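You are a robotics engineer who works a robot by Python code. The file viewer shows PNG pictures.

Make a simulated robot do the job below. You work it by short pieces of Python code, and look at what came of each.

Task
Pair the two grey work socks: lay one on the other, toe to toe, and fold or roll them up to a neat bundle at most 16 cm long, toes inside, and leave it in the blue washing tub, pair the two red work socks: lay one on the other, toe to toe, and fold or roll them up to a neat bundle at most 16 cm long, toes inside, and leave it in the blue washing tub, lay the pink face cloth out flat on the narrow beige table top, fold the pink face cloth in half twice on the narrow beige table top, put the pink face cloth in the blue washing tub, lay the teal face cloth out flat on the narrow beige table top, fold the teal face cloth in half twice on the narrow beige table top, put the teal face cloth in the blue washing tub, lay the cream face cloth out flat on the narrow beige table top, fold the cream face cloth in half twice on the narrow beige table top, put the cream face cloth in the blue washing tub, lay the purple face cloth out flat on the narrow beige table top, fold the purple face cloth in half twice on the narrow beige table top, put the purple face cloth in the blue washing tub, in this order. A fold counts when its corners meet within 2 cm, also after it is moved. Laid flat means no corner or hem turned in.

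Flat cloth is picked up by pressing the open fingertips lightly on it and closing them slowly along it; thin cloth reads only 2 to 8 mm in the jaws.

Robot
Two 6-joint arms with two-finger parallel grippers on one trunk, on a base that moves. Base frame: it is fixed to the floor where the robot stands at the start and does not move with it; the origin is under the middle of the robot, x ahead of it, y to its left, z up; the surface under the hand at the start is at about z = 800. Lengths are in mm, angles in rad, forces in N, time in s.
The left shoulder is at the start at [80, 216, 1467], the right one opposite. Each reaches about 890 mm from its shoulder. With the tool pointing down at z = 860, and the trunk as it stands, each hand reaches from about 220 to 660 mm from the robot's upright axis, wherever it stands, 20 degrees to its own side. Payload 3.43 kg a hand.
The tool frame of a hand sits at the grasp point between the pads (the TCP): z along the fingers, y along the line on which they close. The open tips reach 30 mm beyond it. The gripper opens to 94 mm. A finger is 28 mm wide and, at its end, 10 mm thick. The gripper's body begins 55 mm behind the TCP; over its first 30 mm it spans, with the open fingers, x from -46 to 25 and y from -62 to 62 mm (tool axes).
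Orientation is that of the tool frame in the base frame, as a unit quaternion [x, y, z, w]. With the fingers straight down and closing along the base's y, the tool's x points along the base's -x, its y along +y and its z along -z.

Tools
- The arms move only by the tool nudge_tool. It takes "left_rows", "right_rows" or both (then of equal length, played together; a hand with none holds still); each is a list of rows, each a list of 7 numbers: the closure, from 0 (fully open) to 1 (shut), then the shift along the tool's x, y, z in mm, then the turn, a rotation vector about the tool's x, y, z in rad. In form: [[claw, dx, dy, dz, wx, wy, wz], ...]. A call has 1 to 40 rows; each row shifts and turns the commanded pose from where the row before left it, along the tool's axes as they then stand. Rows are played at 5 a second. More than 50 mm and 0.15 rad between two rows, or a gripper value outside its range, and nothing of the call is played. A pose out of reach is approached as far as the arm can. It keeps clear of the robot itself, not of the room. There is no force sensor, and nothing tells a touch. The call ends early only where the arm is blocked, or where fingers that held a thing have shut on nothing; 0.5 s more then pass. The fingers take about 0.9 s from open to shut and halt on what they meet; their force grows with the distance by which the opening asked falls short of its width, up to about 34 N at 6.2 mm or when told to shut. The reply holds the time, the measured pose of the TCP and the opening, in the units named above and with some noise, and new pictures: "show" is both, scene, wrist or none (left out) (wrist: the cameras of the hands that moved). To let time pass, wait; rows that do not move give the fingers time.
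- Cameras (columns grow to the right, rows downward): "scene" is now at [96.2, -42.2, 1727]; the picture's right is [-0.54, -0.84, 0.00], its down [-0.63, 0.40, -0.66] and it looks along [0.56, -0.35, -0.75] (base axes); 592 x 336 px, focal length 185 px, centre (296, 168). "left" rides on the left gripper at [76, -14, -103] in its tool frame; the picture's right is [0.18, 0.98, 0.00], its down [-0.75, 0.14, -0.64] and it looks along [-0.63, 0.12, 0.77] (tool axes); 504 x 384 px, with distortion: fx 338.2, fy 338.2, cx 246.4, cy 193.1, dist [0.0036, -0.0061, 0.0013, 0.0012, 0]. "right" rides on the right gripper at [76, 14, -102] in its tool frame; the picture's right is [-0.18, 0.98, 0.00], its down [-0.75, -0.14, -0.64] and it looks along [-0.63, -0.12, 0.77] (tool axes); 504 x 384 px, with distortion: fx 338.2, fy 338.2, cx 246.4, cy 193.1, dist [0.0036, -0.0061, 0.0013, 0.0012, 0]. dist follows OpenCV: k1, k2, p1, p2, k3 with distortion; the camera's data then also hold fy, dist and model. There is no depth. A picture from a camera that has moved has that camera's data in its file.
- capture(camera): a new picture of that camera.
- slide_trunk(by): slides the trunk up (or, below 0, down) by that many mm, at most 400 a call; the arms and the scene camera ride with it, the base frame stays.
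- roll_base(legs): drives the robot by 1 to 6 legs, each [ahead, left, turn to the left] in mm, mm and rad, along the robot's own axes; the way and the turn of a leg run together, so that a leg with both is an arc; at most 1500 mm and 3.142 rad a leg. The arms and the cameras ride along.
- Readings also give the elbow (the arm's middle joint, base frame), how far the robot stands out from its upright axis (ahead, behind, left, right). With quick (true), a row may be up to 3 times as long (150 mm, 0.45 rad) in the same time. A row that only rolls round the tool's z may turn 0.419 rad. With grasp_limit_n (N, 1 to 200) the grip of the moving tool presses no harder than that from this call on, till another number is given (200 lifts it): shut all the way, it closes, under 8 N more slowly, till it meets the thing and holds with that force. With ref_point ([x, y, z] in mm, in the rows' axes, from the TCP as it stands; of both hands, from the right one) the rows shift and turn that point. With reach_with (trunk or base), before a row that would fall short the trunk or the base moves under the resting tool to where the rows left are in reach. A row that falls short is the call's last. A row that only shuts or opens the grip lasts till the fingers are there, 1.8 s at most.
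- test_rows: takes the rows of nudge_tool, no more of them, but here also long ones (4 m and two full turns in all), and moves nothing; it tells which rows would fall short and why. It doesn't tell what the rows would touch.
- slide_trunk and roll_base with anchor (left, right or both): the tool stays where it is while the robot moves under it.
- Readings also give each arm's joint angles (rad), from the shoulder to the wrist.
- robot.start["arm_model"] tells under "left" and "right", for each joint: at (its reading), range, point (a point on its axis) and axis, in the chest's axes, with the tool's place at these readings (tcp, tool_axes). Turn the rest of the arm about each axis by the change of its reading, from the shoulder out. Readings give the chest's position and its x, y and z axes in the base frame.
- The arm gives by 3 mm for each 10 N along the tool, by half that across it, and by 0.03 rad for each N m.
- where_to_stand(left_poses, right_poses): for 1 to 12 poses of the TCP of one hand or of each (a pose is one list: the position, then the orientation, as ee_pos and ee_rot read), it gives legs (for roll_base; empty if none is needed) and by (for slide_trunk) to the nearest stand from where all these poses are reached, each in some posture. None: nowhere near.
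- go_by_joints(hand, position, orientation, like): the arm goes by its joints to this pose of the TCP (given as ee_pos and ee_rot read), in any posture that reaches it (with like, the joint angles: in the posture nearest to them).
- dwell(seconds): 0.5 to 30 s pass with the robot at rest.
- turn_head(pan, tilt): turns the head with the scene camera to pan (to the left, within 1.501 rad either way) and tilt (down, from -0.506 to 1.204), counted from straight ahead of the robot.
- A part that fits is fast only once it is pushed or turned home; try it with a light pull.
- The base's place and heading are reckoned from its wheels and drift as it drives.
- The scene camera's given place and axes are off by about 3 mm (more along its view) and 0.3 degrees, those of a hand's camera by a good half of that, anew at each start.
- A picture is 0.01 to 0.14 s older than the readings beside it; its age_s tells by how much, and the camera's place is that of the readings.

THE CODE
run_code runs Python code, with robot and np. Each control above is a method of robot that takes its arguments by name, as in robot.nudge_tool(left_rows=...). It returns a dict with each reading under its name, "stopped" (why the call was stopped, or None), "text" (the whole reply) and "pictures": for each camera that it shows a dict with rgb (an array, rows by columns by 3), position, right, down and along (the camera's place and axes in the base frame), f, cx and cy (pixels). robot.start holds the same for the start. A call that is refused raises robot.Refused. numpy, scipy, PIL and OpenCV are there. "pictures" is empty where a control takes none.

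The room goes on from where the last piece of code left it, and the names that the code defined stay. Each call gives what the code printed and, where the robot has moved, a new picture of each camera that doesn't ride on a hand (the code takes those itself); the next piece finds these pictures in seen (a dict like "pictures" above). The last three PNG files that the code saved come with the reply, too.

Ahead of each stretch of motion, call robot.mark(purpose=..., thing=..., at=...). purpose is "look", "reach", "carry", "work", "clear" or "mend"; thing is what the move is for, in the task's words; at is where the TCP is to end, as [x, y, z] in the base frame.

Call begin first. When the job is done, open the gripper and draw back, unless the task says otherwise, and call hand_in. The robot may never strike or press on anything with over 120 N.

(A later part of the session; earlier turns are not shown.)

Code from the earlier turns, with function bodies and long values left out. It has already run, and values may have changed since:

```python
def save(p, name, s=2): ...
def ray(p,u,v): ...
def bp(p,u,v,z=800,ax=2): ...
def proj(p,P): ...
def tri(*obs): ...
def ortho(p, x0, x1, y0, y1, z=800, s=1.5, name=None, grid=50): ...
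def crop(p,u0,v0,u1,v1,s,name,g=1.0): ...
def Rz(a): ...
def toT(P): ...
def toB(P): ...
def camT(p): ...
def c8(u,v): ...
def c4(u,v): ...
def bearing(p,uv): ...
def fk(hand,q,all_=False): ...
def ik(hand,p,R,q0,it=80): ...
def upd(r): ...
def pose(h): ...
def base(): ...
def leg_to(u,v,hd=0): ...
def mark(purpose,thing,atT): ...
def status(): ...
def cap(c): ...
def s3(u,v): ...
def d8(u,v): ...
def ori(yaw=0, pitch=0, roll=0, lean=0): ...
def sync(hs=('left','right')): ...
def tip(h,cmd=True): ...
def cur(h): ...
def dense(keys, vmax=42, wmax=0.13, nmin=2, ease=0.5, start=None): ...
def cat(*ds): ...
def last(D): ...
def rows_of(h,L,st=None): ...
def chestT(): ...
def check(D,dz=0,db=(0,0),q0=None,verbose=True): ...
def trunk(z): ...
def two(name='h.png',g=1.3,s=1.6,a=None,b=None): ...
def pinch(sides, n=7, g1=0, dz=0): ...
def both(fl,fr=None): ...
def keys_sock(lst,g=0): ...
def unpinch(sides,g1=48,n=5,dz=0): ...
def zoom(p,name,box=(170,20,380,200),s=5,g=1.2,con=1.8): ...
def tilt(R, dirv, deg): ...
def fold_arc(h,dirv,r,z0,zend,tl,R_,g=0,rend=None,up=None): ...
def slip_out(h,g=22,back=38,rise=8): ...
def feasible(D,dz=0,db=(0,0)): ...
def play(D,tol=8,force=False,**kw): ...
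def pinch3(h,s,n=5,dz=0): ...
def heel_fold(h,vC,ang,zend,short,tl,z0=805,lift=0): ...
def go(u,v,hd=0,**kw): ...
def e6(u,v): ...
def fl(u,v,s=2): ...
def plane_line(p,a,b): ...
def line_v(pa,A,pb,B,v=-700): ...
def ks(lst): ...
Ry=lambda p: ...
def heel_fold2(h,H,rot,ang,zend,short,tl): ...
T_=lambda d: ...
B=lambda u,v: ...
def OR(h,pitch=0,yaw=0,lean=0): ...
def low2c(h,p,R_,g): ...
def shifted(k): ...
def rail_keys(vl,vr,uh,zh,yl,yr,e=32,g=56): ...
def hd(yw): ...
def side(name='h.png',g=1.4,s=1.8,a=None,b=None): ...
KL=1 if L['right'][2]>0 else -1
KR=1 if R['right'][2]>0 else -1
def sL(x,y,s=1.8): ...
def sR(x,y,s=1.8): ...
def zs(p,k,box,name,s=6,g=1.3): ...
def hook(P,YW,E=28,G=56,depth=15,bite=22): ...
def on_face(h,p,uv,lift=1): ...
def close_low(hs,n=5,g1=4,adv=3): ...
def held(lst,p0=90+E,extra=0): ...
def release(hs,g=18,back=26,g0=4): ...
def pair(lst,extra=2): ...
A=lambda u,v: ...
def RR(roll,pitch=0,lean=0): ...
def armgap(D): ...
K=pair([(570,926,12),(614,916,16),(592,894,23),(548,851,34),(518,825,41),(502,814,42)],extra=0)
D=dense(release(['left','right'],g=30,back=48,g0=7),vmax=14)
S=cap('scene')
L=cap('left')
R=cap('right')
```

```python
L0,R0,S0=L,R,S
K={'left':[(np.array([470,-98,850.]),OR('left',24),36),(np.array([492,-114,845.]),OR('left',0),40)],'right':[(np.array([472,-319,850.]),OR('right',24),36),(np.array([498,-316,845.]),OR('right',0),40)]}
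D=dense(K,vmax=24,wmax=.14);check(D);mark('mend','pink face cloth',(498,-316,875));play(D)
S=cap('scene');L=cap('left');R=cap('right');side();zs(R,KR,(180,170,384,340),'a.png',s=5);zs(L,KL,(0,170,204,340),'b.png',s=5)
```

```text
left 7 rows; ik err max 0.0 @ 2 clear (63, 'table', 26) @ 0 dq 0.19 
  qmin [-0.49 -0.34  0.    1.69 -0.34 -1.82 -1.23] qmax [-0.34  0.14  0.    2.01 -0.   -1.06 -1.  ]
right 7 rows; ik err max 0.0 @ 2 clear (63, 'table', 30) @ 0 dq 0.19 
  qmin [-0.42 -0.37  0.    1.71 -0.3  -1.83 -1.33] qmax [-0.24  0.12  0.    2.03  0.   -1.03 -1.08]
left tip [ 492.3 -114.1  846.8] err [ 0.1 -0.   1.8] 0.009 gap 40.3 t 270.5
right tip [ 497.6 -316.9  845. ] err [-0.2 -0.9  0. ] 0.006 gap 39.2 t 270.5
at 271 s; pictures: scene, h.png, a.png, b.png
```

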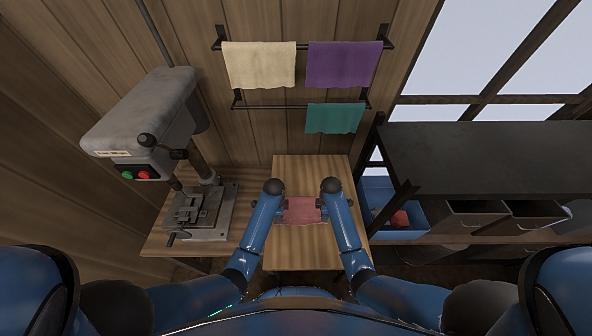

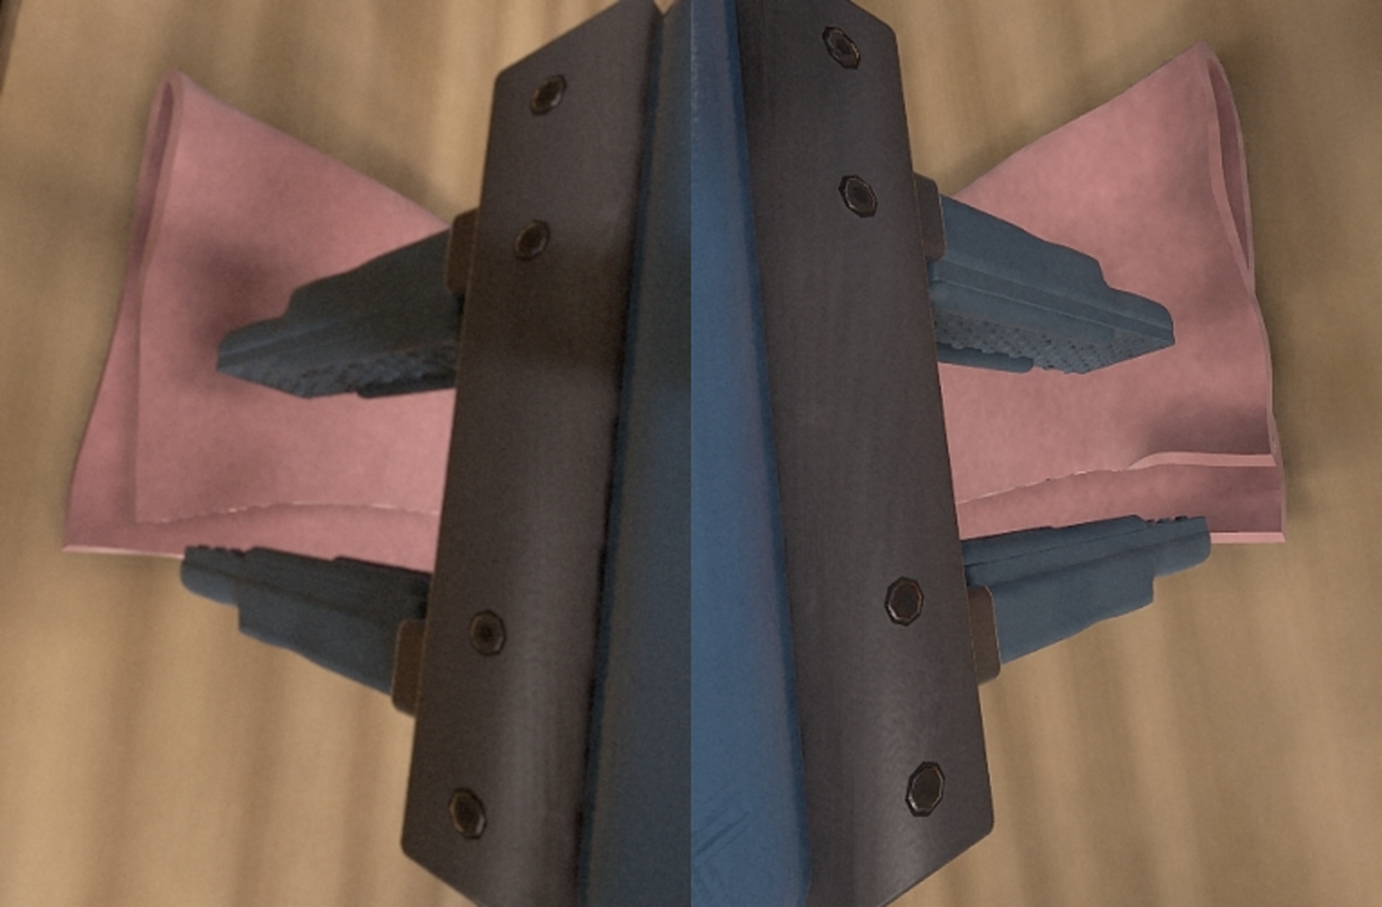

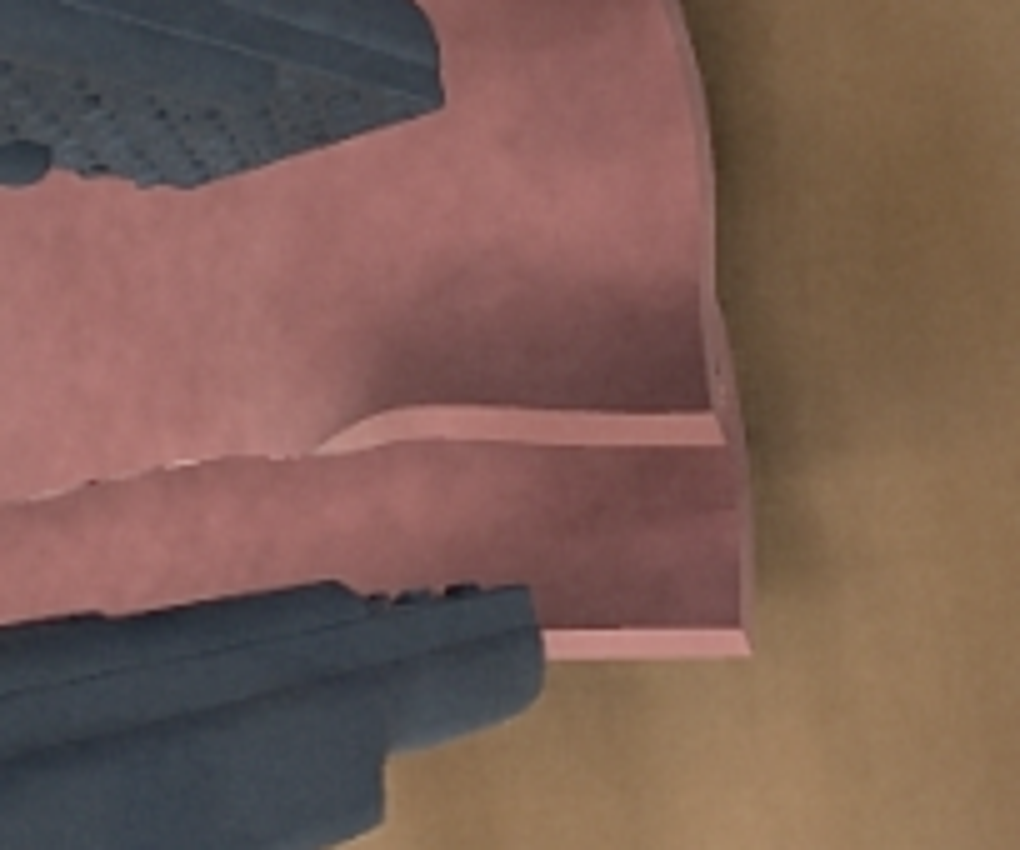

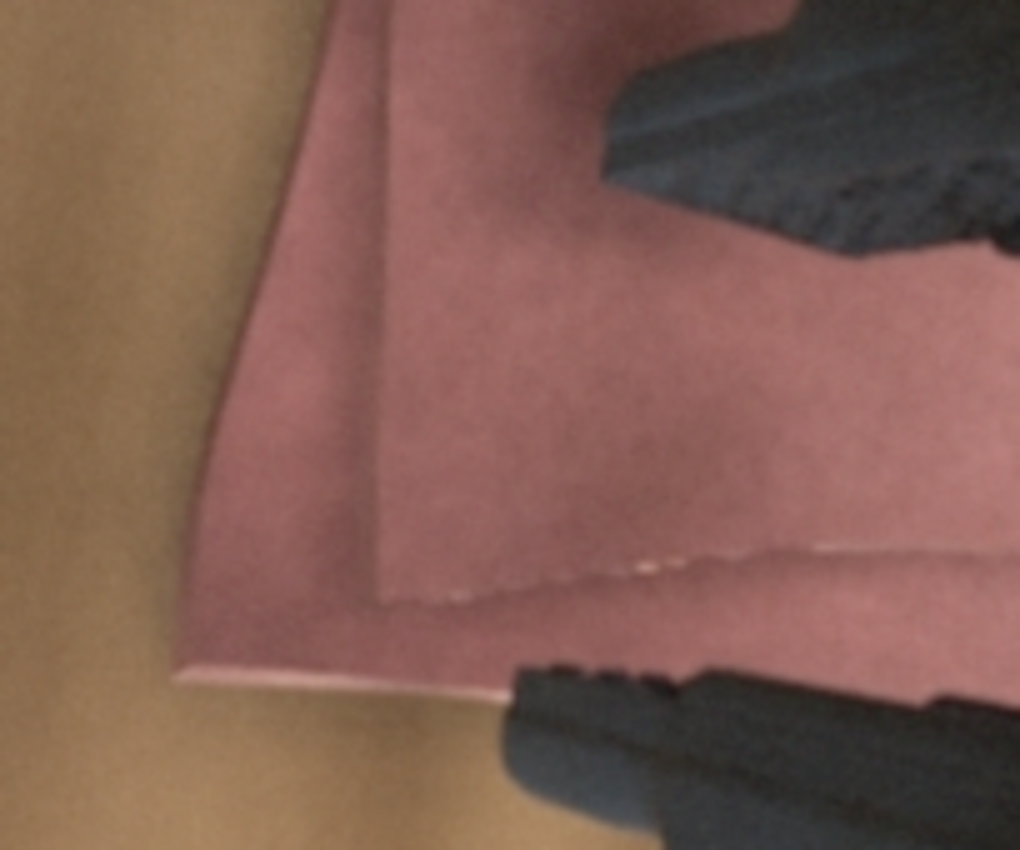

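```python
def zr(x,y,box,s): return sR(((box[0]+(x+.5)/s)+384)*1.8-.5,(box[1]+(y+.5)/s)*1.8-.5)
def zl(x,y,box,s): return sL((box[0]+(x+.5)/s)*1.8-.5,(box[1]+(y+.5)/s)*1.8-.5)
print('R top',tri((R0,*zr(915,668,(130,80),5)),(R,*zr(720,428,(180,170),5))))
print('R low',tri((R0,*zr(872,866,(130,80),5)),(R,*zr(746,642,(180,170),5))))
print('L top',tri((L0,*zl(378,780,(60,120),5)),(L,*zl(378,603,(0,170),5))))
print('L low',tri((L0,*zl(245,835,(60,120),5)),(L,*zl(182,674,(0,170),5))))
for x,y in[(250,506),(435,515)]:print(bp(L,*sL(x,y),807))
for x,y in[(1100,473),(960,503)]:print(bp(R,*sR(x,y),807))
print('crease',tri((L0,*sL(158,238)),(L,*sL(173,72))),tri((R0,*sR(1287,174)),(R,*sR(1203,43))))
```

```text
R top (array([ 489.40083287, -341.76107796,  819.72808471]), [array([0.1, 0.8]), array([-0.2, -0.8])])
R low (array([ 469.456998  , -338.37732069,  814.6803111 ]), [array([0. , 0.1]), array([-0. , -0.1])])
L top (array([ 473.6851654 , -103.11434728,  811.9951264 ]), [array([-0.2,  0.9]), array([ 0.5, -0.9])])
L low (array([464.80437409, -86.49795741, 810.32578251]), [array([-0.1,  0.6]), array([ 0.3, -0.6])])
[ 483.22394945 -142.31951258  807.        ]
[ 491.59952654 -232.68459679  807.        ]
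[ 495.02378369 -280.09760617  807.        ]
[ 493.59558278 -210.820087    807.        ]
crease (array([596.27435722, -89.00618013, 821.94319861]), [array([ 0.6, -1.3]), array([-1.5,  1.6])]) (array([ 603.14471217, -343.73293737,  821.83095484]), [array([-0.4, -1.5]), array([1.2, 1.9])])
at 271 s; pictures: none, as the robot has not moved
```

```python
zl_,zr_=805.3,806.3
a=np.array([507,-130,zl_]);b=np.array([522,-316,zr_])
K={'left':[(a+[0,0,16],OR('left'),6),(a,OR('left'),4),(a+[-5,7,0],OR('left'),4),(a+[-10,14,0],OR('left'),4)],'right':[(b+[0,0,16],OR('right'),6),(b,OR('right'),4),(b+[-9,0,0],OR('right'),4),(b+[-18,0,0],OR('right'),4)]}
play(dense({h:K[h][:2] for h in K},vmax=[14,7]));play(dense({h:K[h][2:] for h in K},vmax=5))
L1,R1=L,R
S=cap('scene');L=cap('left');R=cap('right');side()
```

```text
left tip [ 508.1 -130.6  808. ] err [ 0.8 -0.4  2.7] 0.011 gap 2.5 t 272.7
right tip [ 522.2 -317.   807.3] err [ 0.4 -1.   1. ] 0.006 gap 3.2 t 272.7
left tip [ 498.5 -117.8  808.4] err [ 1.2 -1.6  3.1] 0.015 gap 2.9 t 274.0
right tip [ 504.9 -315.8  807.4] err [0.9 0.1 1.1] 0.003 gap 3.6 t 274.0
at 274 s; pictures: scene, h.png
```

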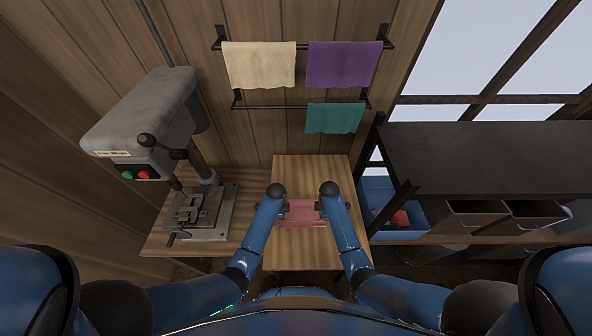

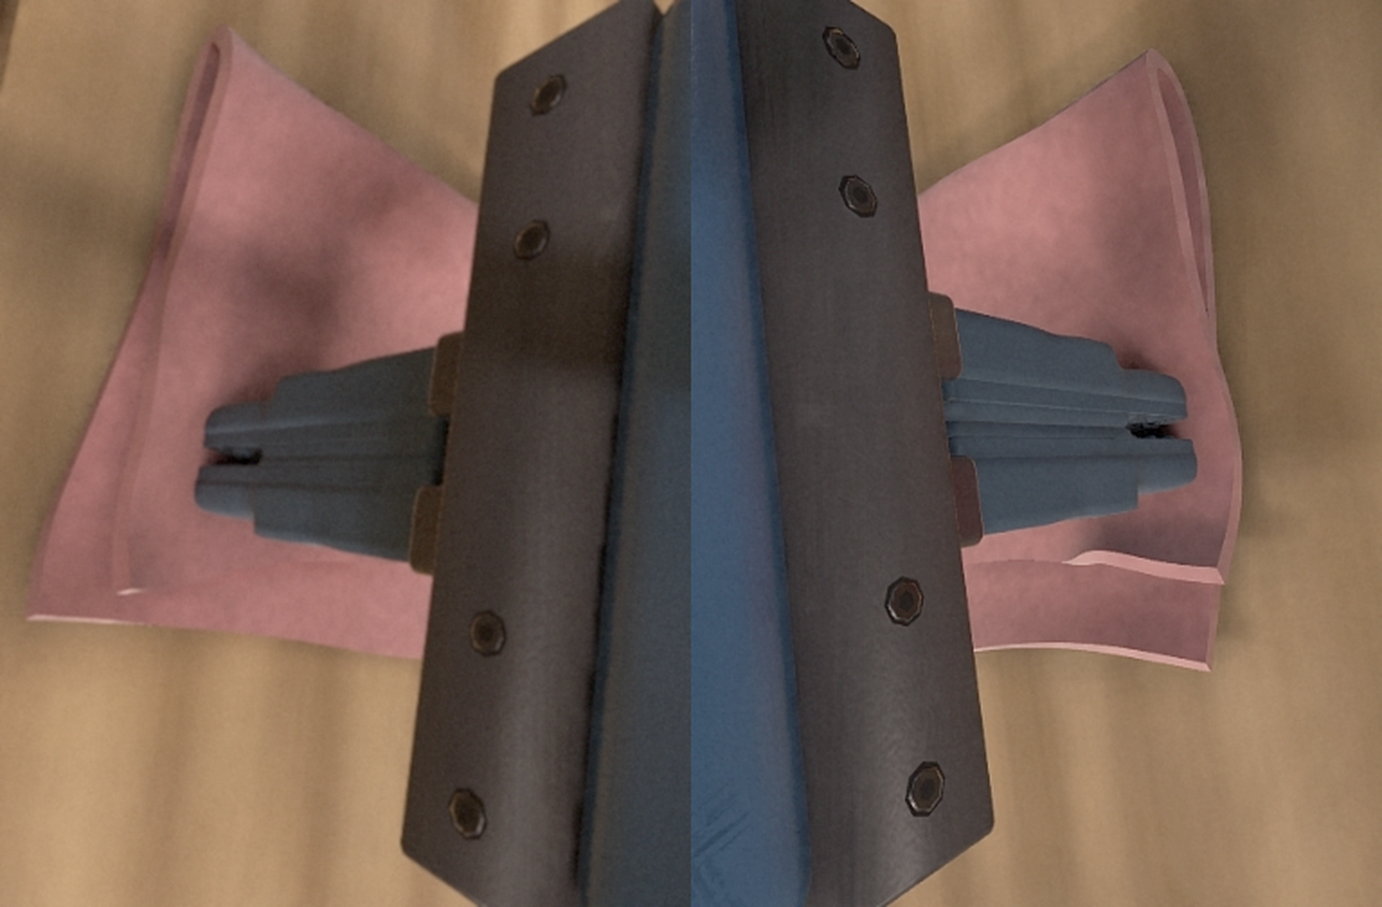

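```python
K={'left':[(np.array([496,-116,818.]),OR('left'),8),(np.array([478,-108,830.]),OR('left'),28)],'right':[(np.array([503,-316,818.]),OR('right'),8),(np.array([483,-324,832.]),OR('right'),28)]}
play(dense(K,vmax=12))
S=cap('scene');L=cap('left');R=cap('right');side();zs(R,KR,(180,170,384,340),'a.png',s=5);zs(L,KL,(0,170,204,340),'b.png',s=5)
```

```text
left tip [ 478.4 -108.2  831.4] err [ 0.3 -0.2  1.4] 0.004 gap 28.1 t 275.5
right tip [ 482.4 -324.9  830.8] err [-0.6 -1.1 -1.2] 0.006 gap 28.1 t 275.5
at 275 s; pictures: scene, h.png, a.png, b.png
```

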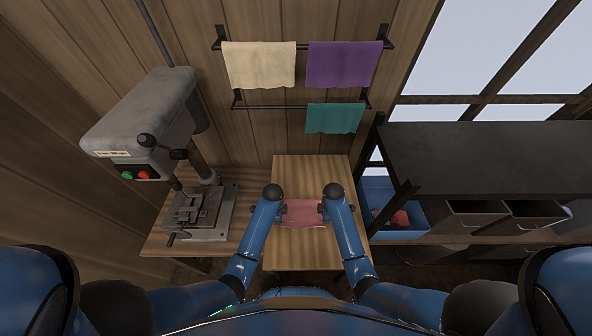

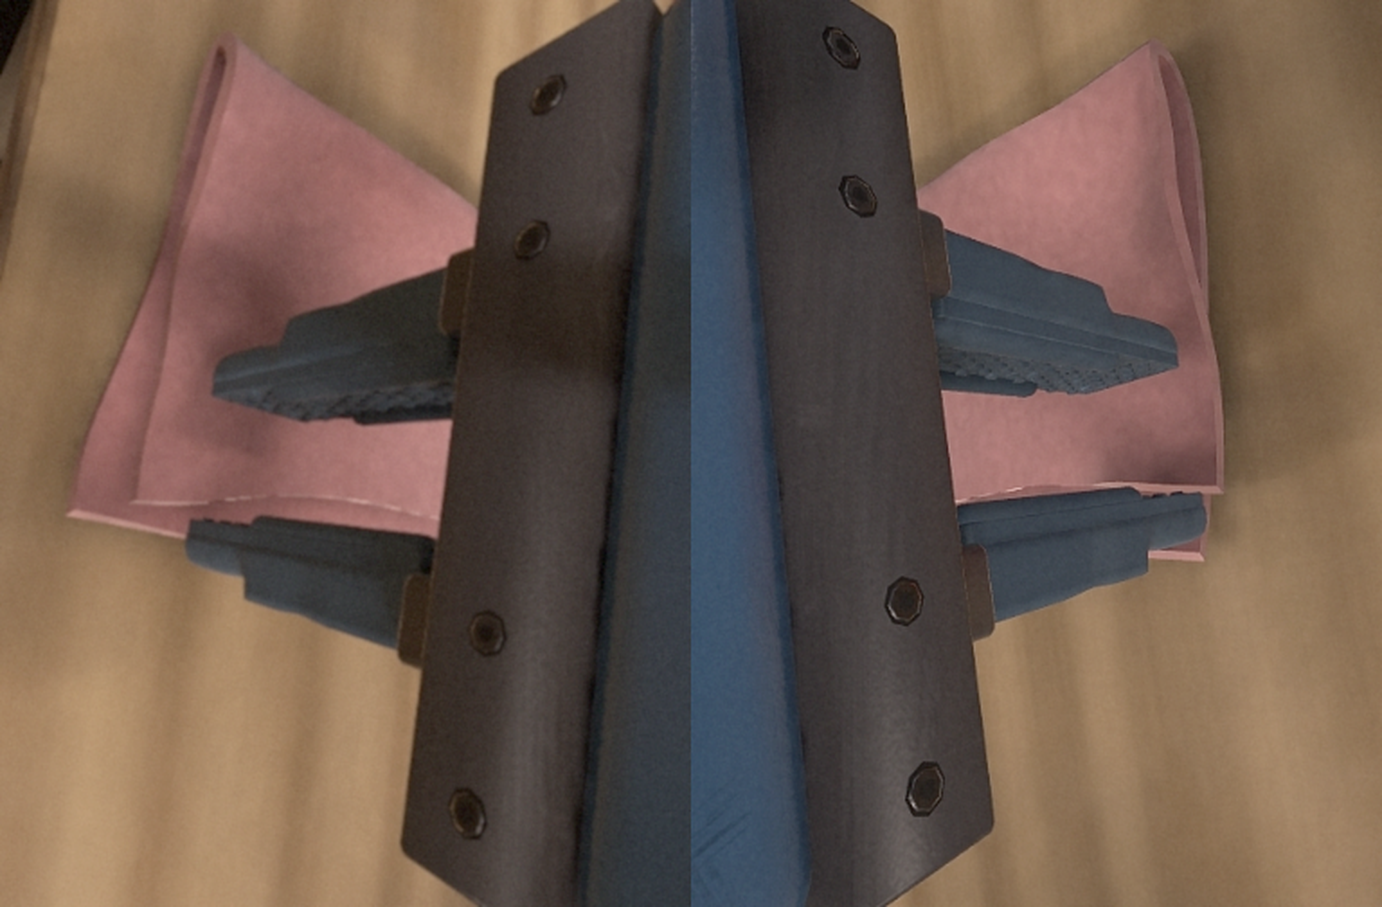

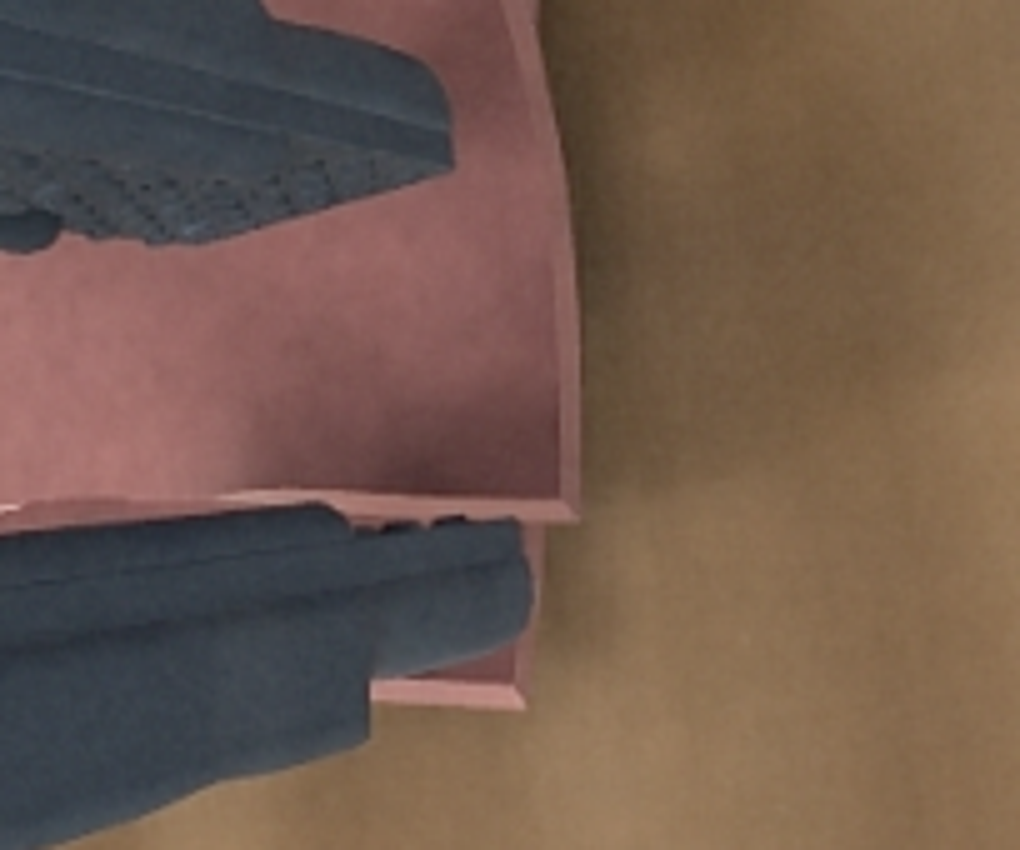

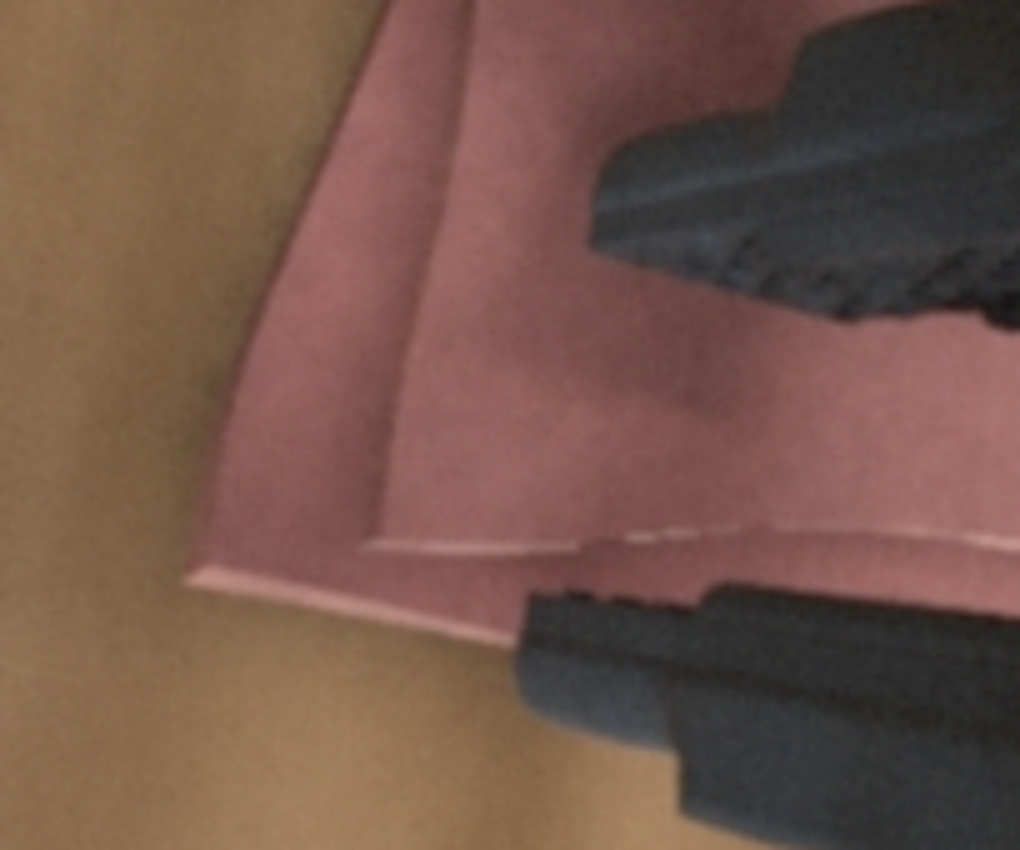

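```python
print('R top',bp(R,*zr(570,510,(180,170),5),819.5),'R low',bp(R,*zr(520,696,(180,170),5),814.5))
print('L top',bp(L,*zl(372,545,(0,170),5),813),'L low',bp(L,*zl(197,575,(0,170),5),811))
print('L top hem',bp(L,*zl(560,548,(0,170),5),812),bp(L,*zl(780,528,(0,170),5),808),'R top hem',bp(R,*zr(300,494,(180,170),5),817))
```

```text
R top [ 468.70583651 -339.91564408  819.5       ] R low [ 452.37305628 -329.73943206  814.5       ]
L top [465.05910717 -89.80494667 813.        ] L low [460.35248909 -76.00500093 811.        ]
L top hem [ 467.46647145 -108.71840369  812.        ] [ 473.54118397 -136.67426147  808.        ] R top hem [ 474.17605535 -311.13412232  817.        ]
at 275 s; pictures: none, as the robot has not moved
```

```python
play(dense({'left':[(np.array([476,-106,815.]),OR('left'),28),(np.array([476,-106,805.3]),OR('left'),28)],'right':[(np.array([480,-323.5,816.]),OR('right'),27),(np.array([480,-323.5,808.]),OR('right'),27)]},vmax=[12,8]))
D=pinch({'left':1,'right':0},n=3);play(D)
L=cap('left');R=cap('right');side()
```

```text
left tip [ 477.3 -106.2  807.4] err [ 1.1 -0.1  2.1] 0.008 gap 28.1 t 276.7
right tip [ 479.2 -323.8  808. ] err [-0.8 -0.4  0. ] 0.004 gap 25.2 t 276.7
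left tip [ 490.1 -107.9  810.7] err [ 2.1 -1.7  5.4] 0.017 gap 3.2 t 278.2
right tip [ 480.  -323.9  809.4] err [ 0.  -0.6  1.4] 0.005 gap 4.7 t 278.2
at 278 s; pictures: scene, h.png
```

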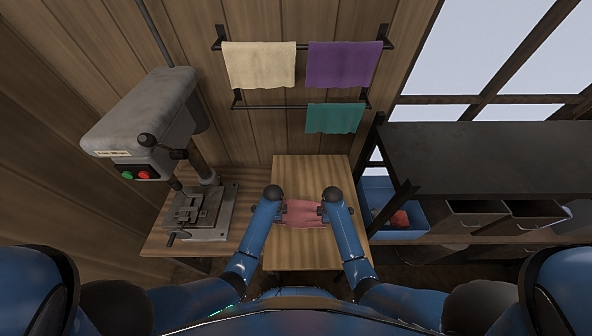

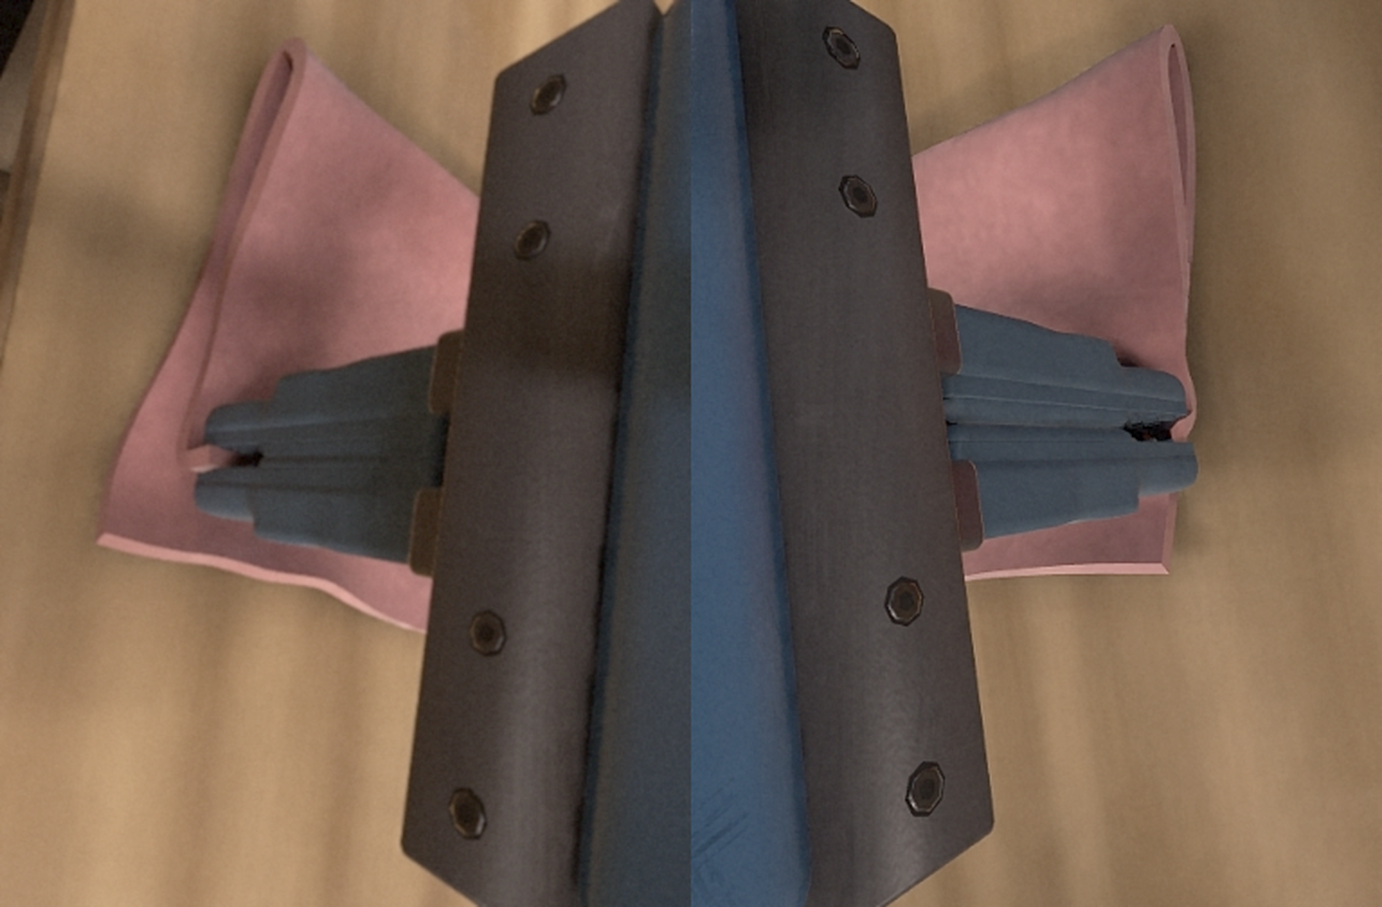

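```python
K={'left':[(np.array([490,-104,826.]),OR('left',8),0),(np.array([486,-97,830.]),OR('left',22),0),(np.array([483,-94,816.]),OR('left',34),0)],
   'right':[(np.array([479,-322,826.]),OR('right',8),0),(np.array([470,-317,830.]),OR('right',22),0),(np.array([463,-314.5,816.]),OR('right',34),0)]}
D=dense(K,vmax=12,wmax=.12);check(D);play(D)
S=cap('scene');L=cap('left');R=cap('right');side();ortho(S,380,720,-420,-40,805,2.5,'s.png')
```

```text
left 7 rows; ik err max 0.0 @ 5 clear (50, 'table', 26) @ 6 dq 0.16 
  qmin [-0.45 -0.25  0.    1.64 -0.27 -1.7  -1.24] qmax [-0.33  0.1   0.    1.89 -0.01 -1.1  -1.07]
right 7 rows; ik err max 0.0 @ 5 clear (50, 'table', 30) @ 6 dq 0.17 
  qmin [-0.41 -0.32  0.    1.71 -0.26 -1.72 -1.33] qmax [-0.24  0.04  0.    1.95 -0.01 -1.07 -1.1 ]
left tip [483.7 -96.  817.6] err [ 0.7 -1.8  1.6] 0.008 gap 2.9 t 280.3
right tip [ 462.6 -314.2  815.6] err [-0.4  0.1 -0.4] 0.007 gap 4.3 t 280.3
at 280 s; pictures: scene, h.png, s.png
```

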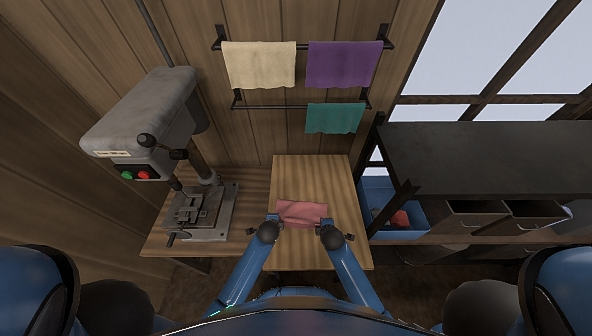

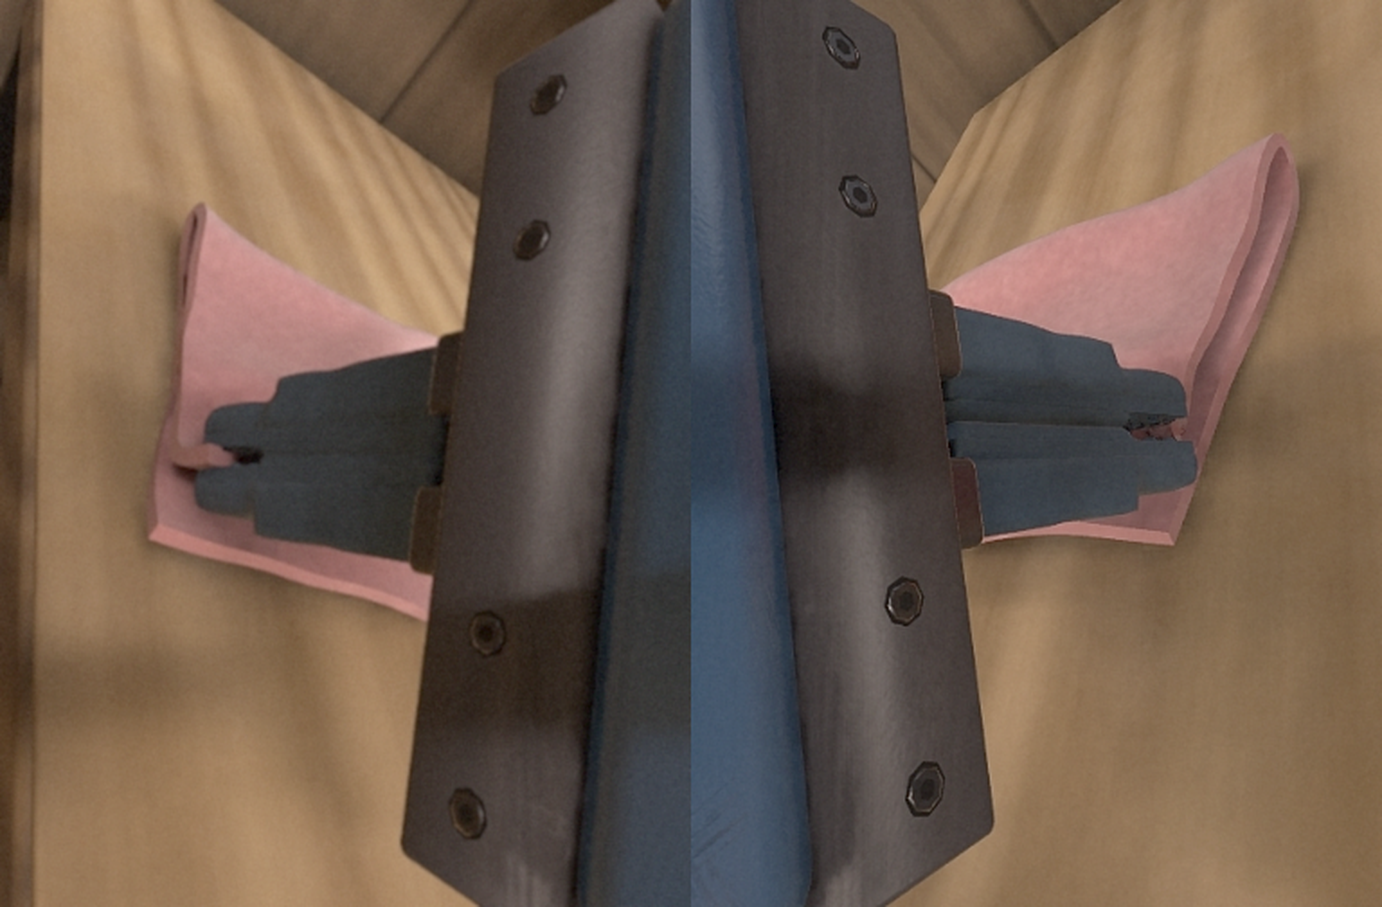

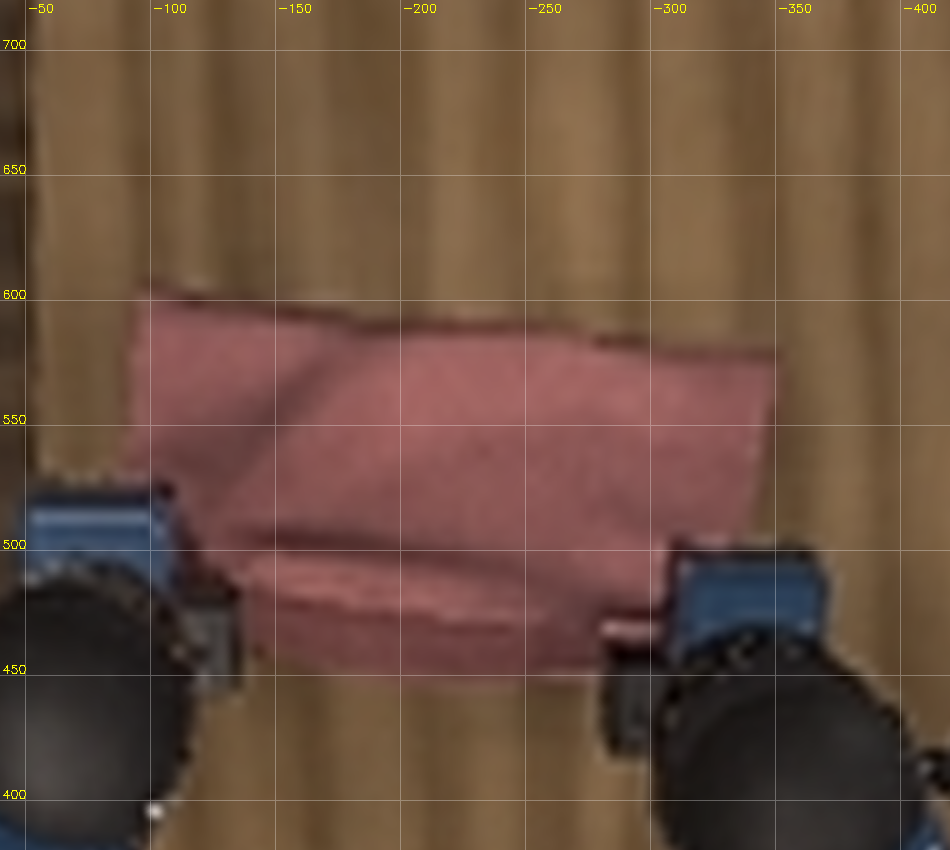

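```python
print('L low',bp(L,*sL(156,533),810),bp(L,*sL(156,533),813),'hem',bp(L,*sL(420,612),803))
print('R low',bp(R,*sR(1169,538),813),bp(R,*sR(1169,538),810),'hem',bp(R,*sR(1000,540),803))
zs(R,KR,(200,180,330,320),'a.png',s=7);zs(L,KL,(60,200,190,340),'b.png',s=7)
for h,p,f in(('left',L,zl),('right',R,zr)):
    t,R_=tip(h,False),pose(h)[1]
    for x in(14,20):
        print(h,x,[ (np.array([ (lambda uv:( (uv[1]-60)*7,(503-uv[0]-200)*7) if h=='left' else ((383-uv[1]-200)*7,(uv[0]-180)*7))(proj(p,t+R_@[x,0,-d])[0])]).round()) for d in(0,10,20,30)])
```

```text
L low [465.83606994 -74.91496181 810.        ] [463.97853843 -73.36345957 813.        ] hem [ 453.11630433 -162.64423499  803.        ]
R low [ 437.24278083 -325.79420339  813.        ] [ 438.9754938  -323.90637073  810.        ] hem [ 448.11637011 -261.33077488  803.        ]
left 14 [array([[326., 364.]]), array([[404., 362.]]), array([[492., 360.]]), array([[590., 358.]])]
left 20 [array([[233., 345.]]), array([[308., 342.]]), array([[393., 338.]]), array([[488., 334.]])]
right 14 [array([[525., 430.]]), array([[446., 428.]]), array([[358., 426.]]), array([[259., 423.]])]
right 20 [array([[618., 411.]]), array([[543., 407.]]), array([[458., 403.]]), array([[362., 399.]])]
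at 280 s; pictures: a.png, b.png
```

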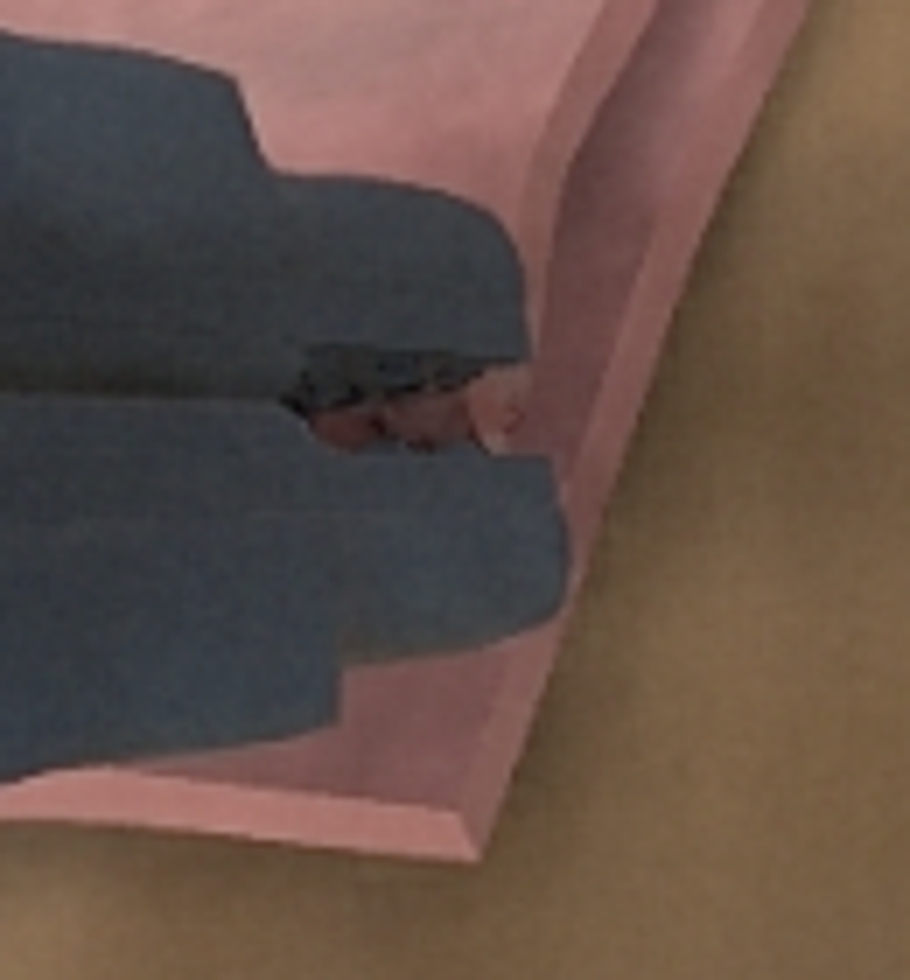

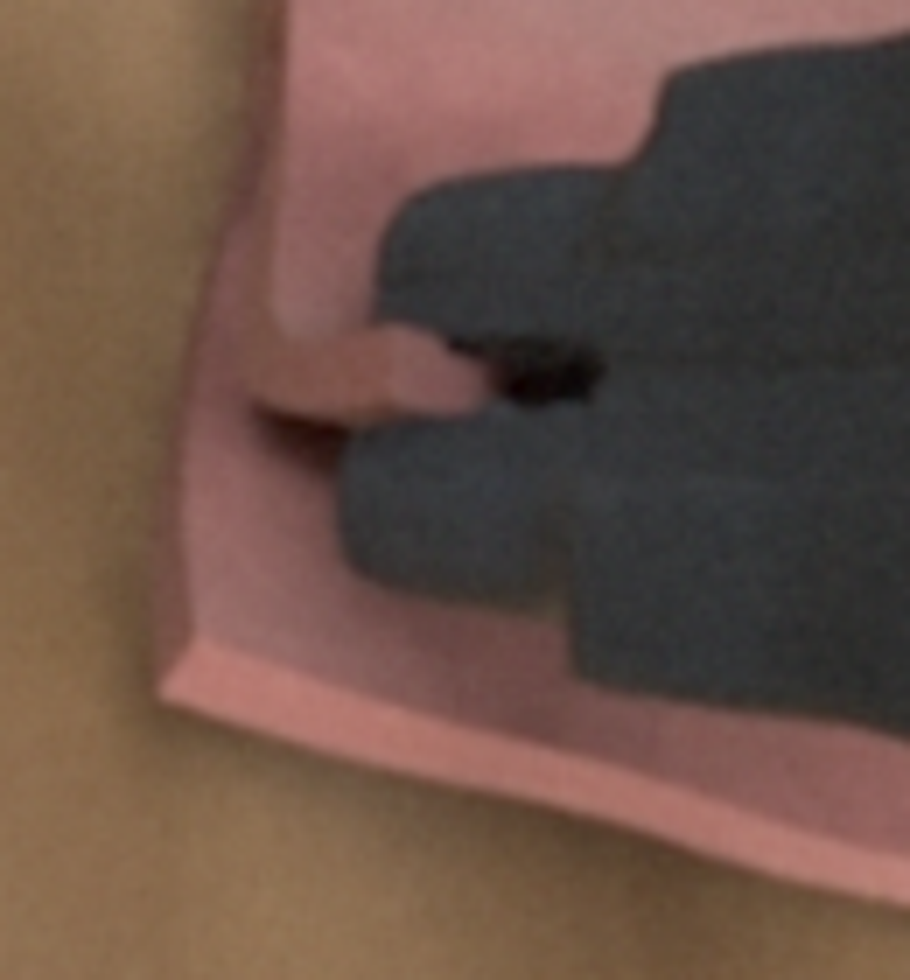

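```python
K=release(['left'],g=14,back=30,g0=3)
K['left']+= [(np.array([440,-150,845.]),OR('left',18,lean=-4),8),(np.array([446,-203,826.]),OR('left',2,lean=-6),4)]
D=dense(K,vmax=[12,12,12,14,16,26,22]);check(D);print(armgap({'left':D['left'],'right':[cur('right')]*len(D['left'])}));play(D)
S=cap('scene');L=cap('left');R=cap('right');side()
```

```text
left 9 rows; ik err max 0.0 @ 0 clear (52, 'table', 26) @ 0 dq 0.19 
  qmin [-0.55 -0.31  0.    1.7  -0.29 -1.69 -1.07] qmax [-0.44  0.07  0.    2.    0.07 -1.1  -1.01]
(27, 8)
left tip [ 446.9 -203.3  827.9] err [ 0.6 -0.2  1.9] 0.008 gap 5.8 t 282.5
at 283 s; pictures: scene, h.png
```

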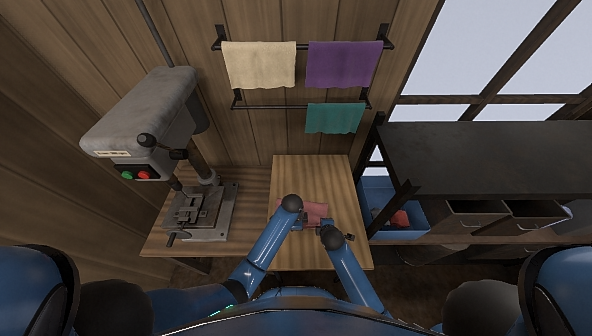

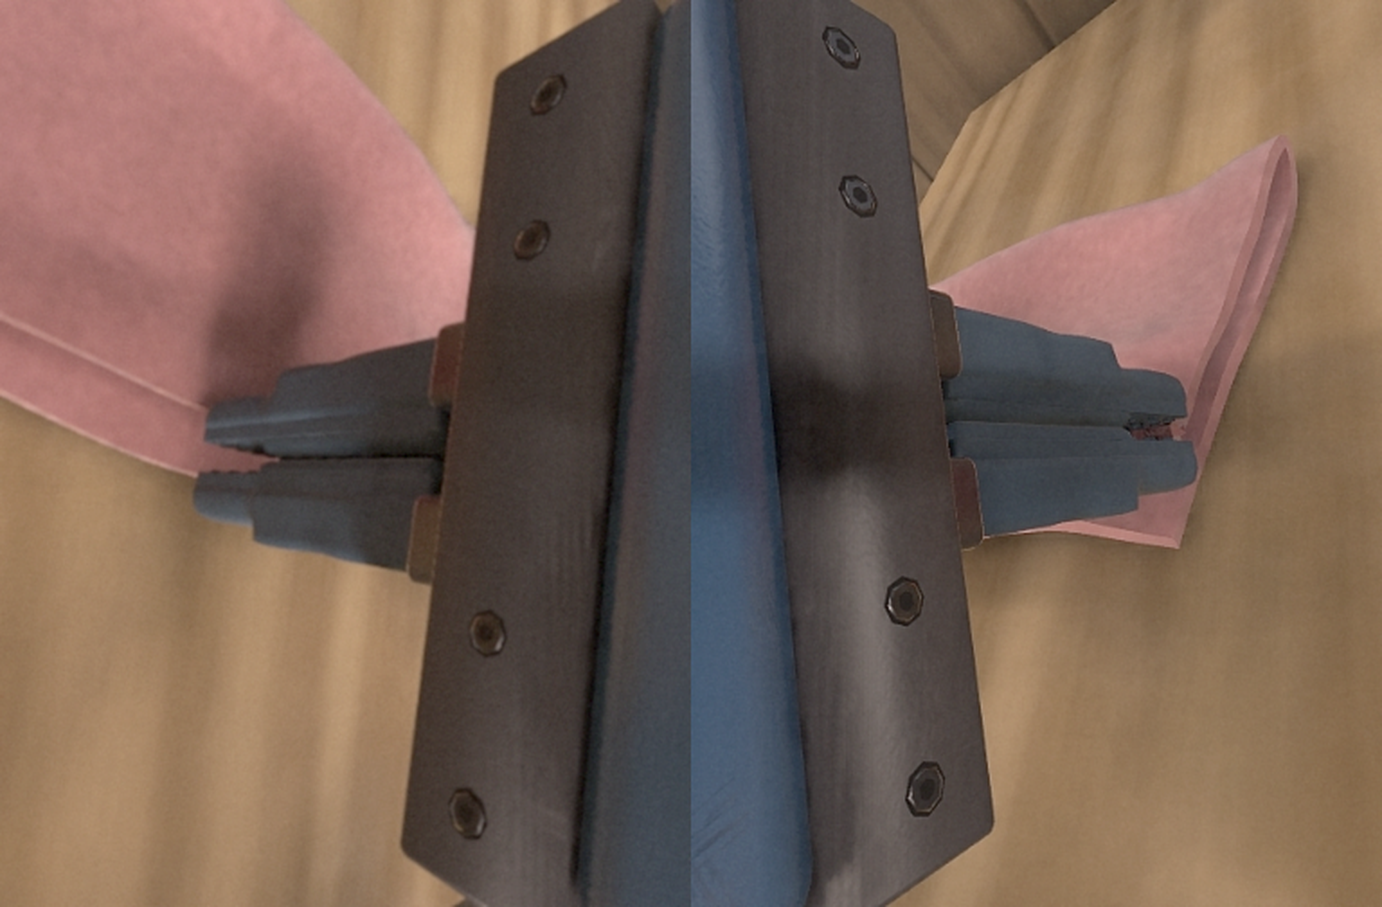

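```python
print('top hem',bp(L,*sL(5,318),808),bp(L,*sL(200,408),809));print('low hem',bp(L,*sL(5,397),804),bp(L,*sL(190,472),804))
print('R low',bp(R,*sR(1176,541),812))
```

```text
top hem [ 468.83537056 -150.27505851  808.        ] [ 461.70281114 -200.49710471  809.        ]
low hem [ 452.69919133 -154.48467222  804.        ] [ 444.61626956 -203.52596078  804.        ]
R low [ 436.37499029 -327.99551243  812.        ]
at 283 s; pictures: none, as the robot has not moved
```

```python
play(dense({'left':[(np.array([441,-204,812.]),OR('left',0,lean=-3),4),(np.array([441,-204,801.5]),OR('left',0,lean=-2),4)]},vmax=[12,7]))
D=dense({'right':[(np.array([457,-314,827.]),OR('right',36),0),(np.array([446,-313,826.]),OR('right',38),0),(np.array([444,-313,817.]),OR('right',38),0)]},vmax=8)
print(armgap({'right':D['right'],'left':[cur('left')]*len(D['right'])}));play(D)
S=cap('scene');L=cap('left');R=cap('right');side()
```

```text
left tip [ 441.7 -204.8  804. ] err [ 0.6 -0.7  2.5] 0.006 gap 5.8 t 283.8
(16, 4)
right tip [ 443.5 -313.9  816.3] err [-0.4 -1.  -0.6] 0.007 gap 4.0 t 285.2
at 285 s; pictures: scene, h.png
```

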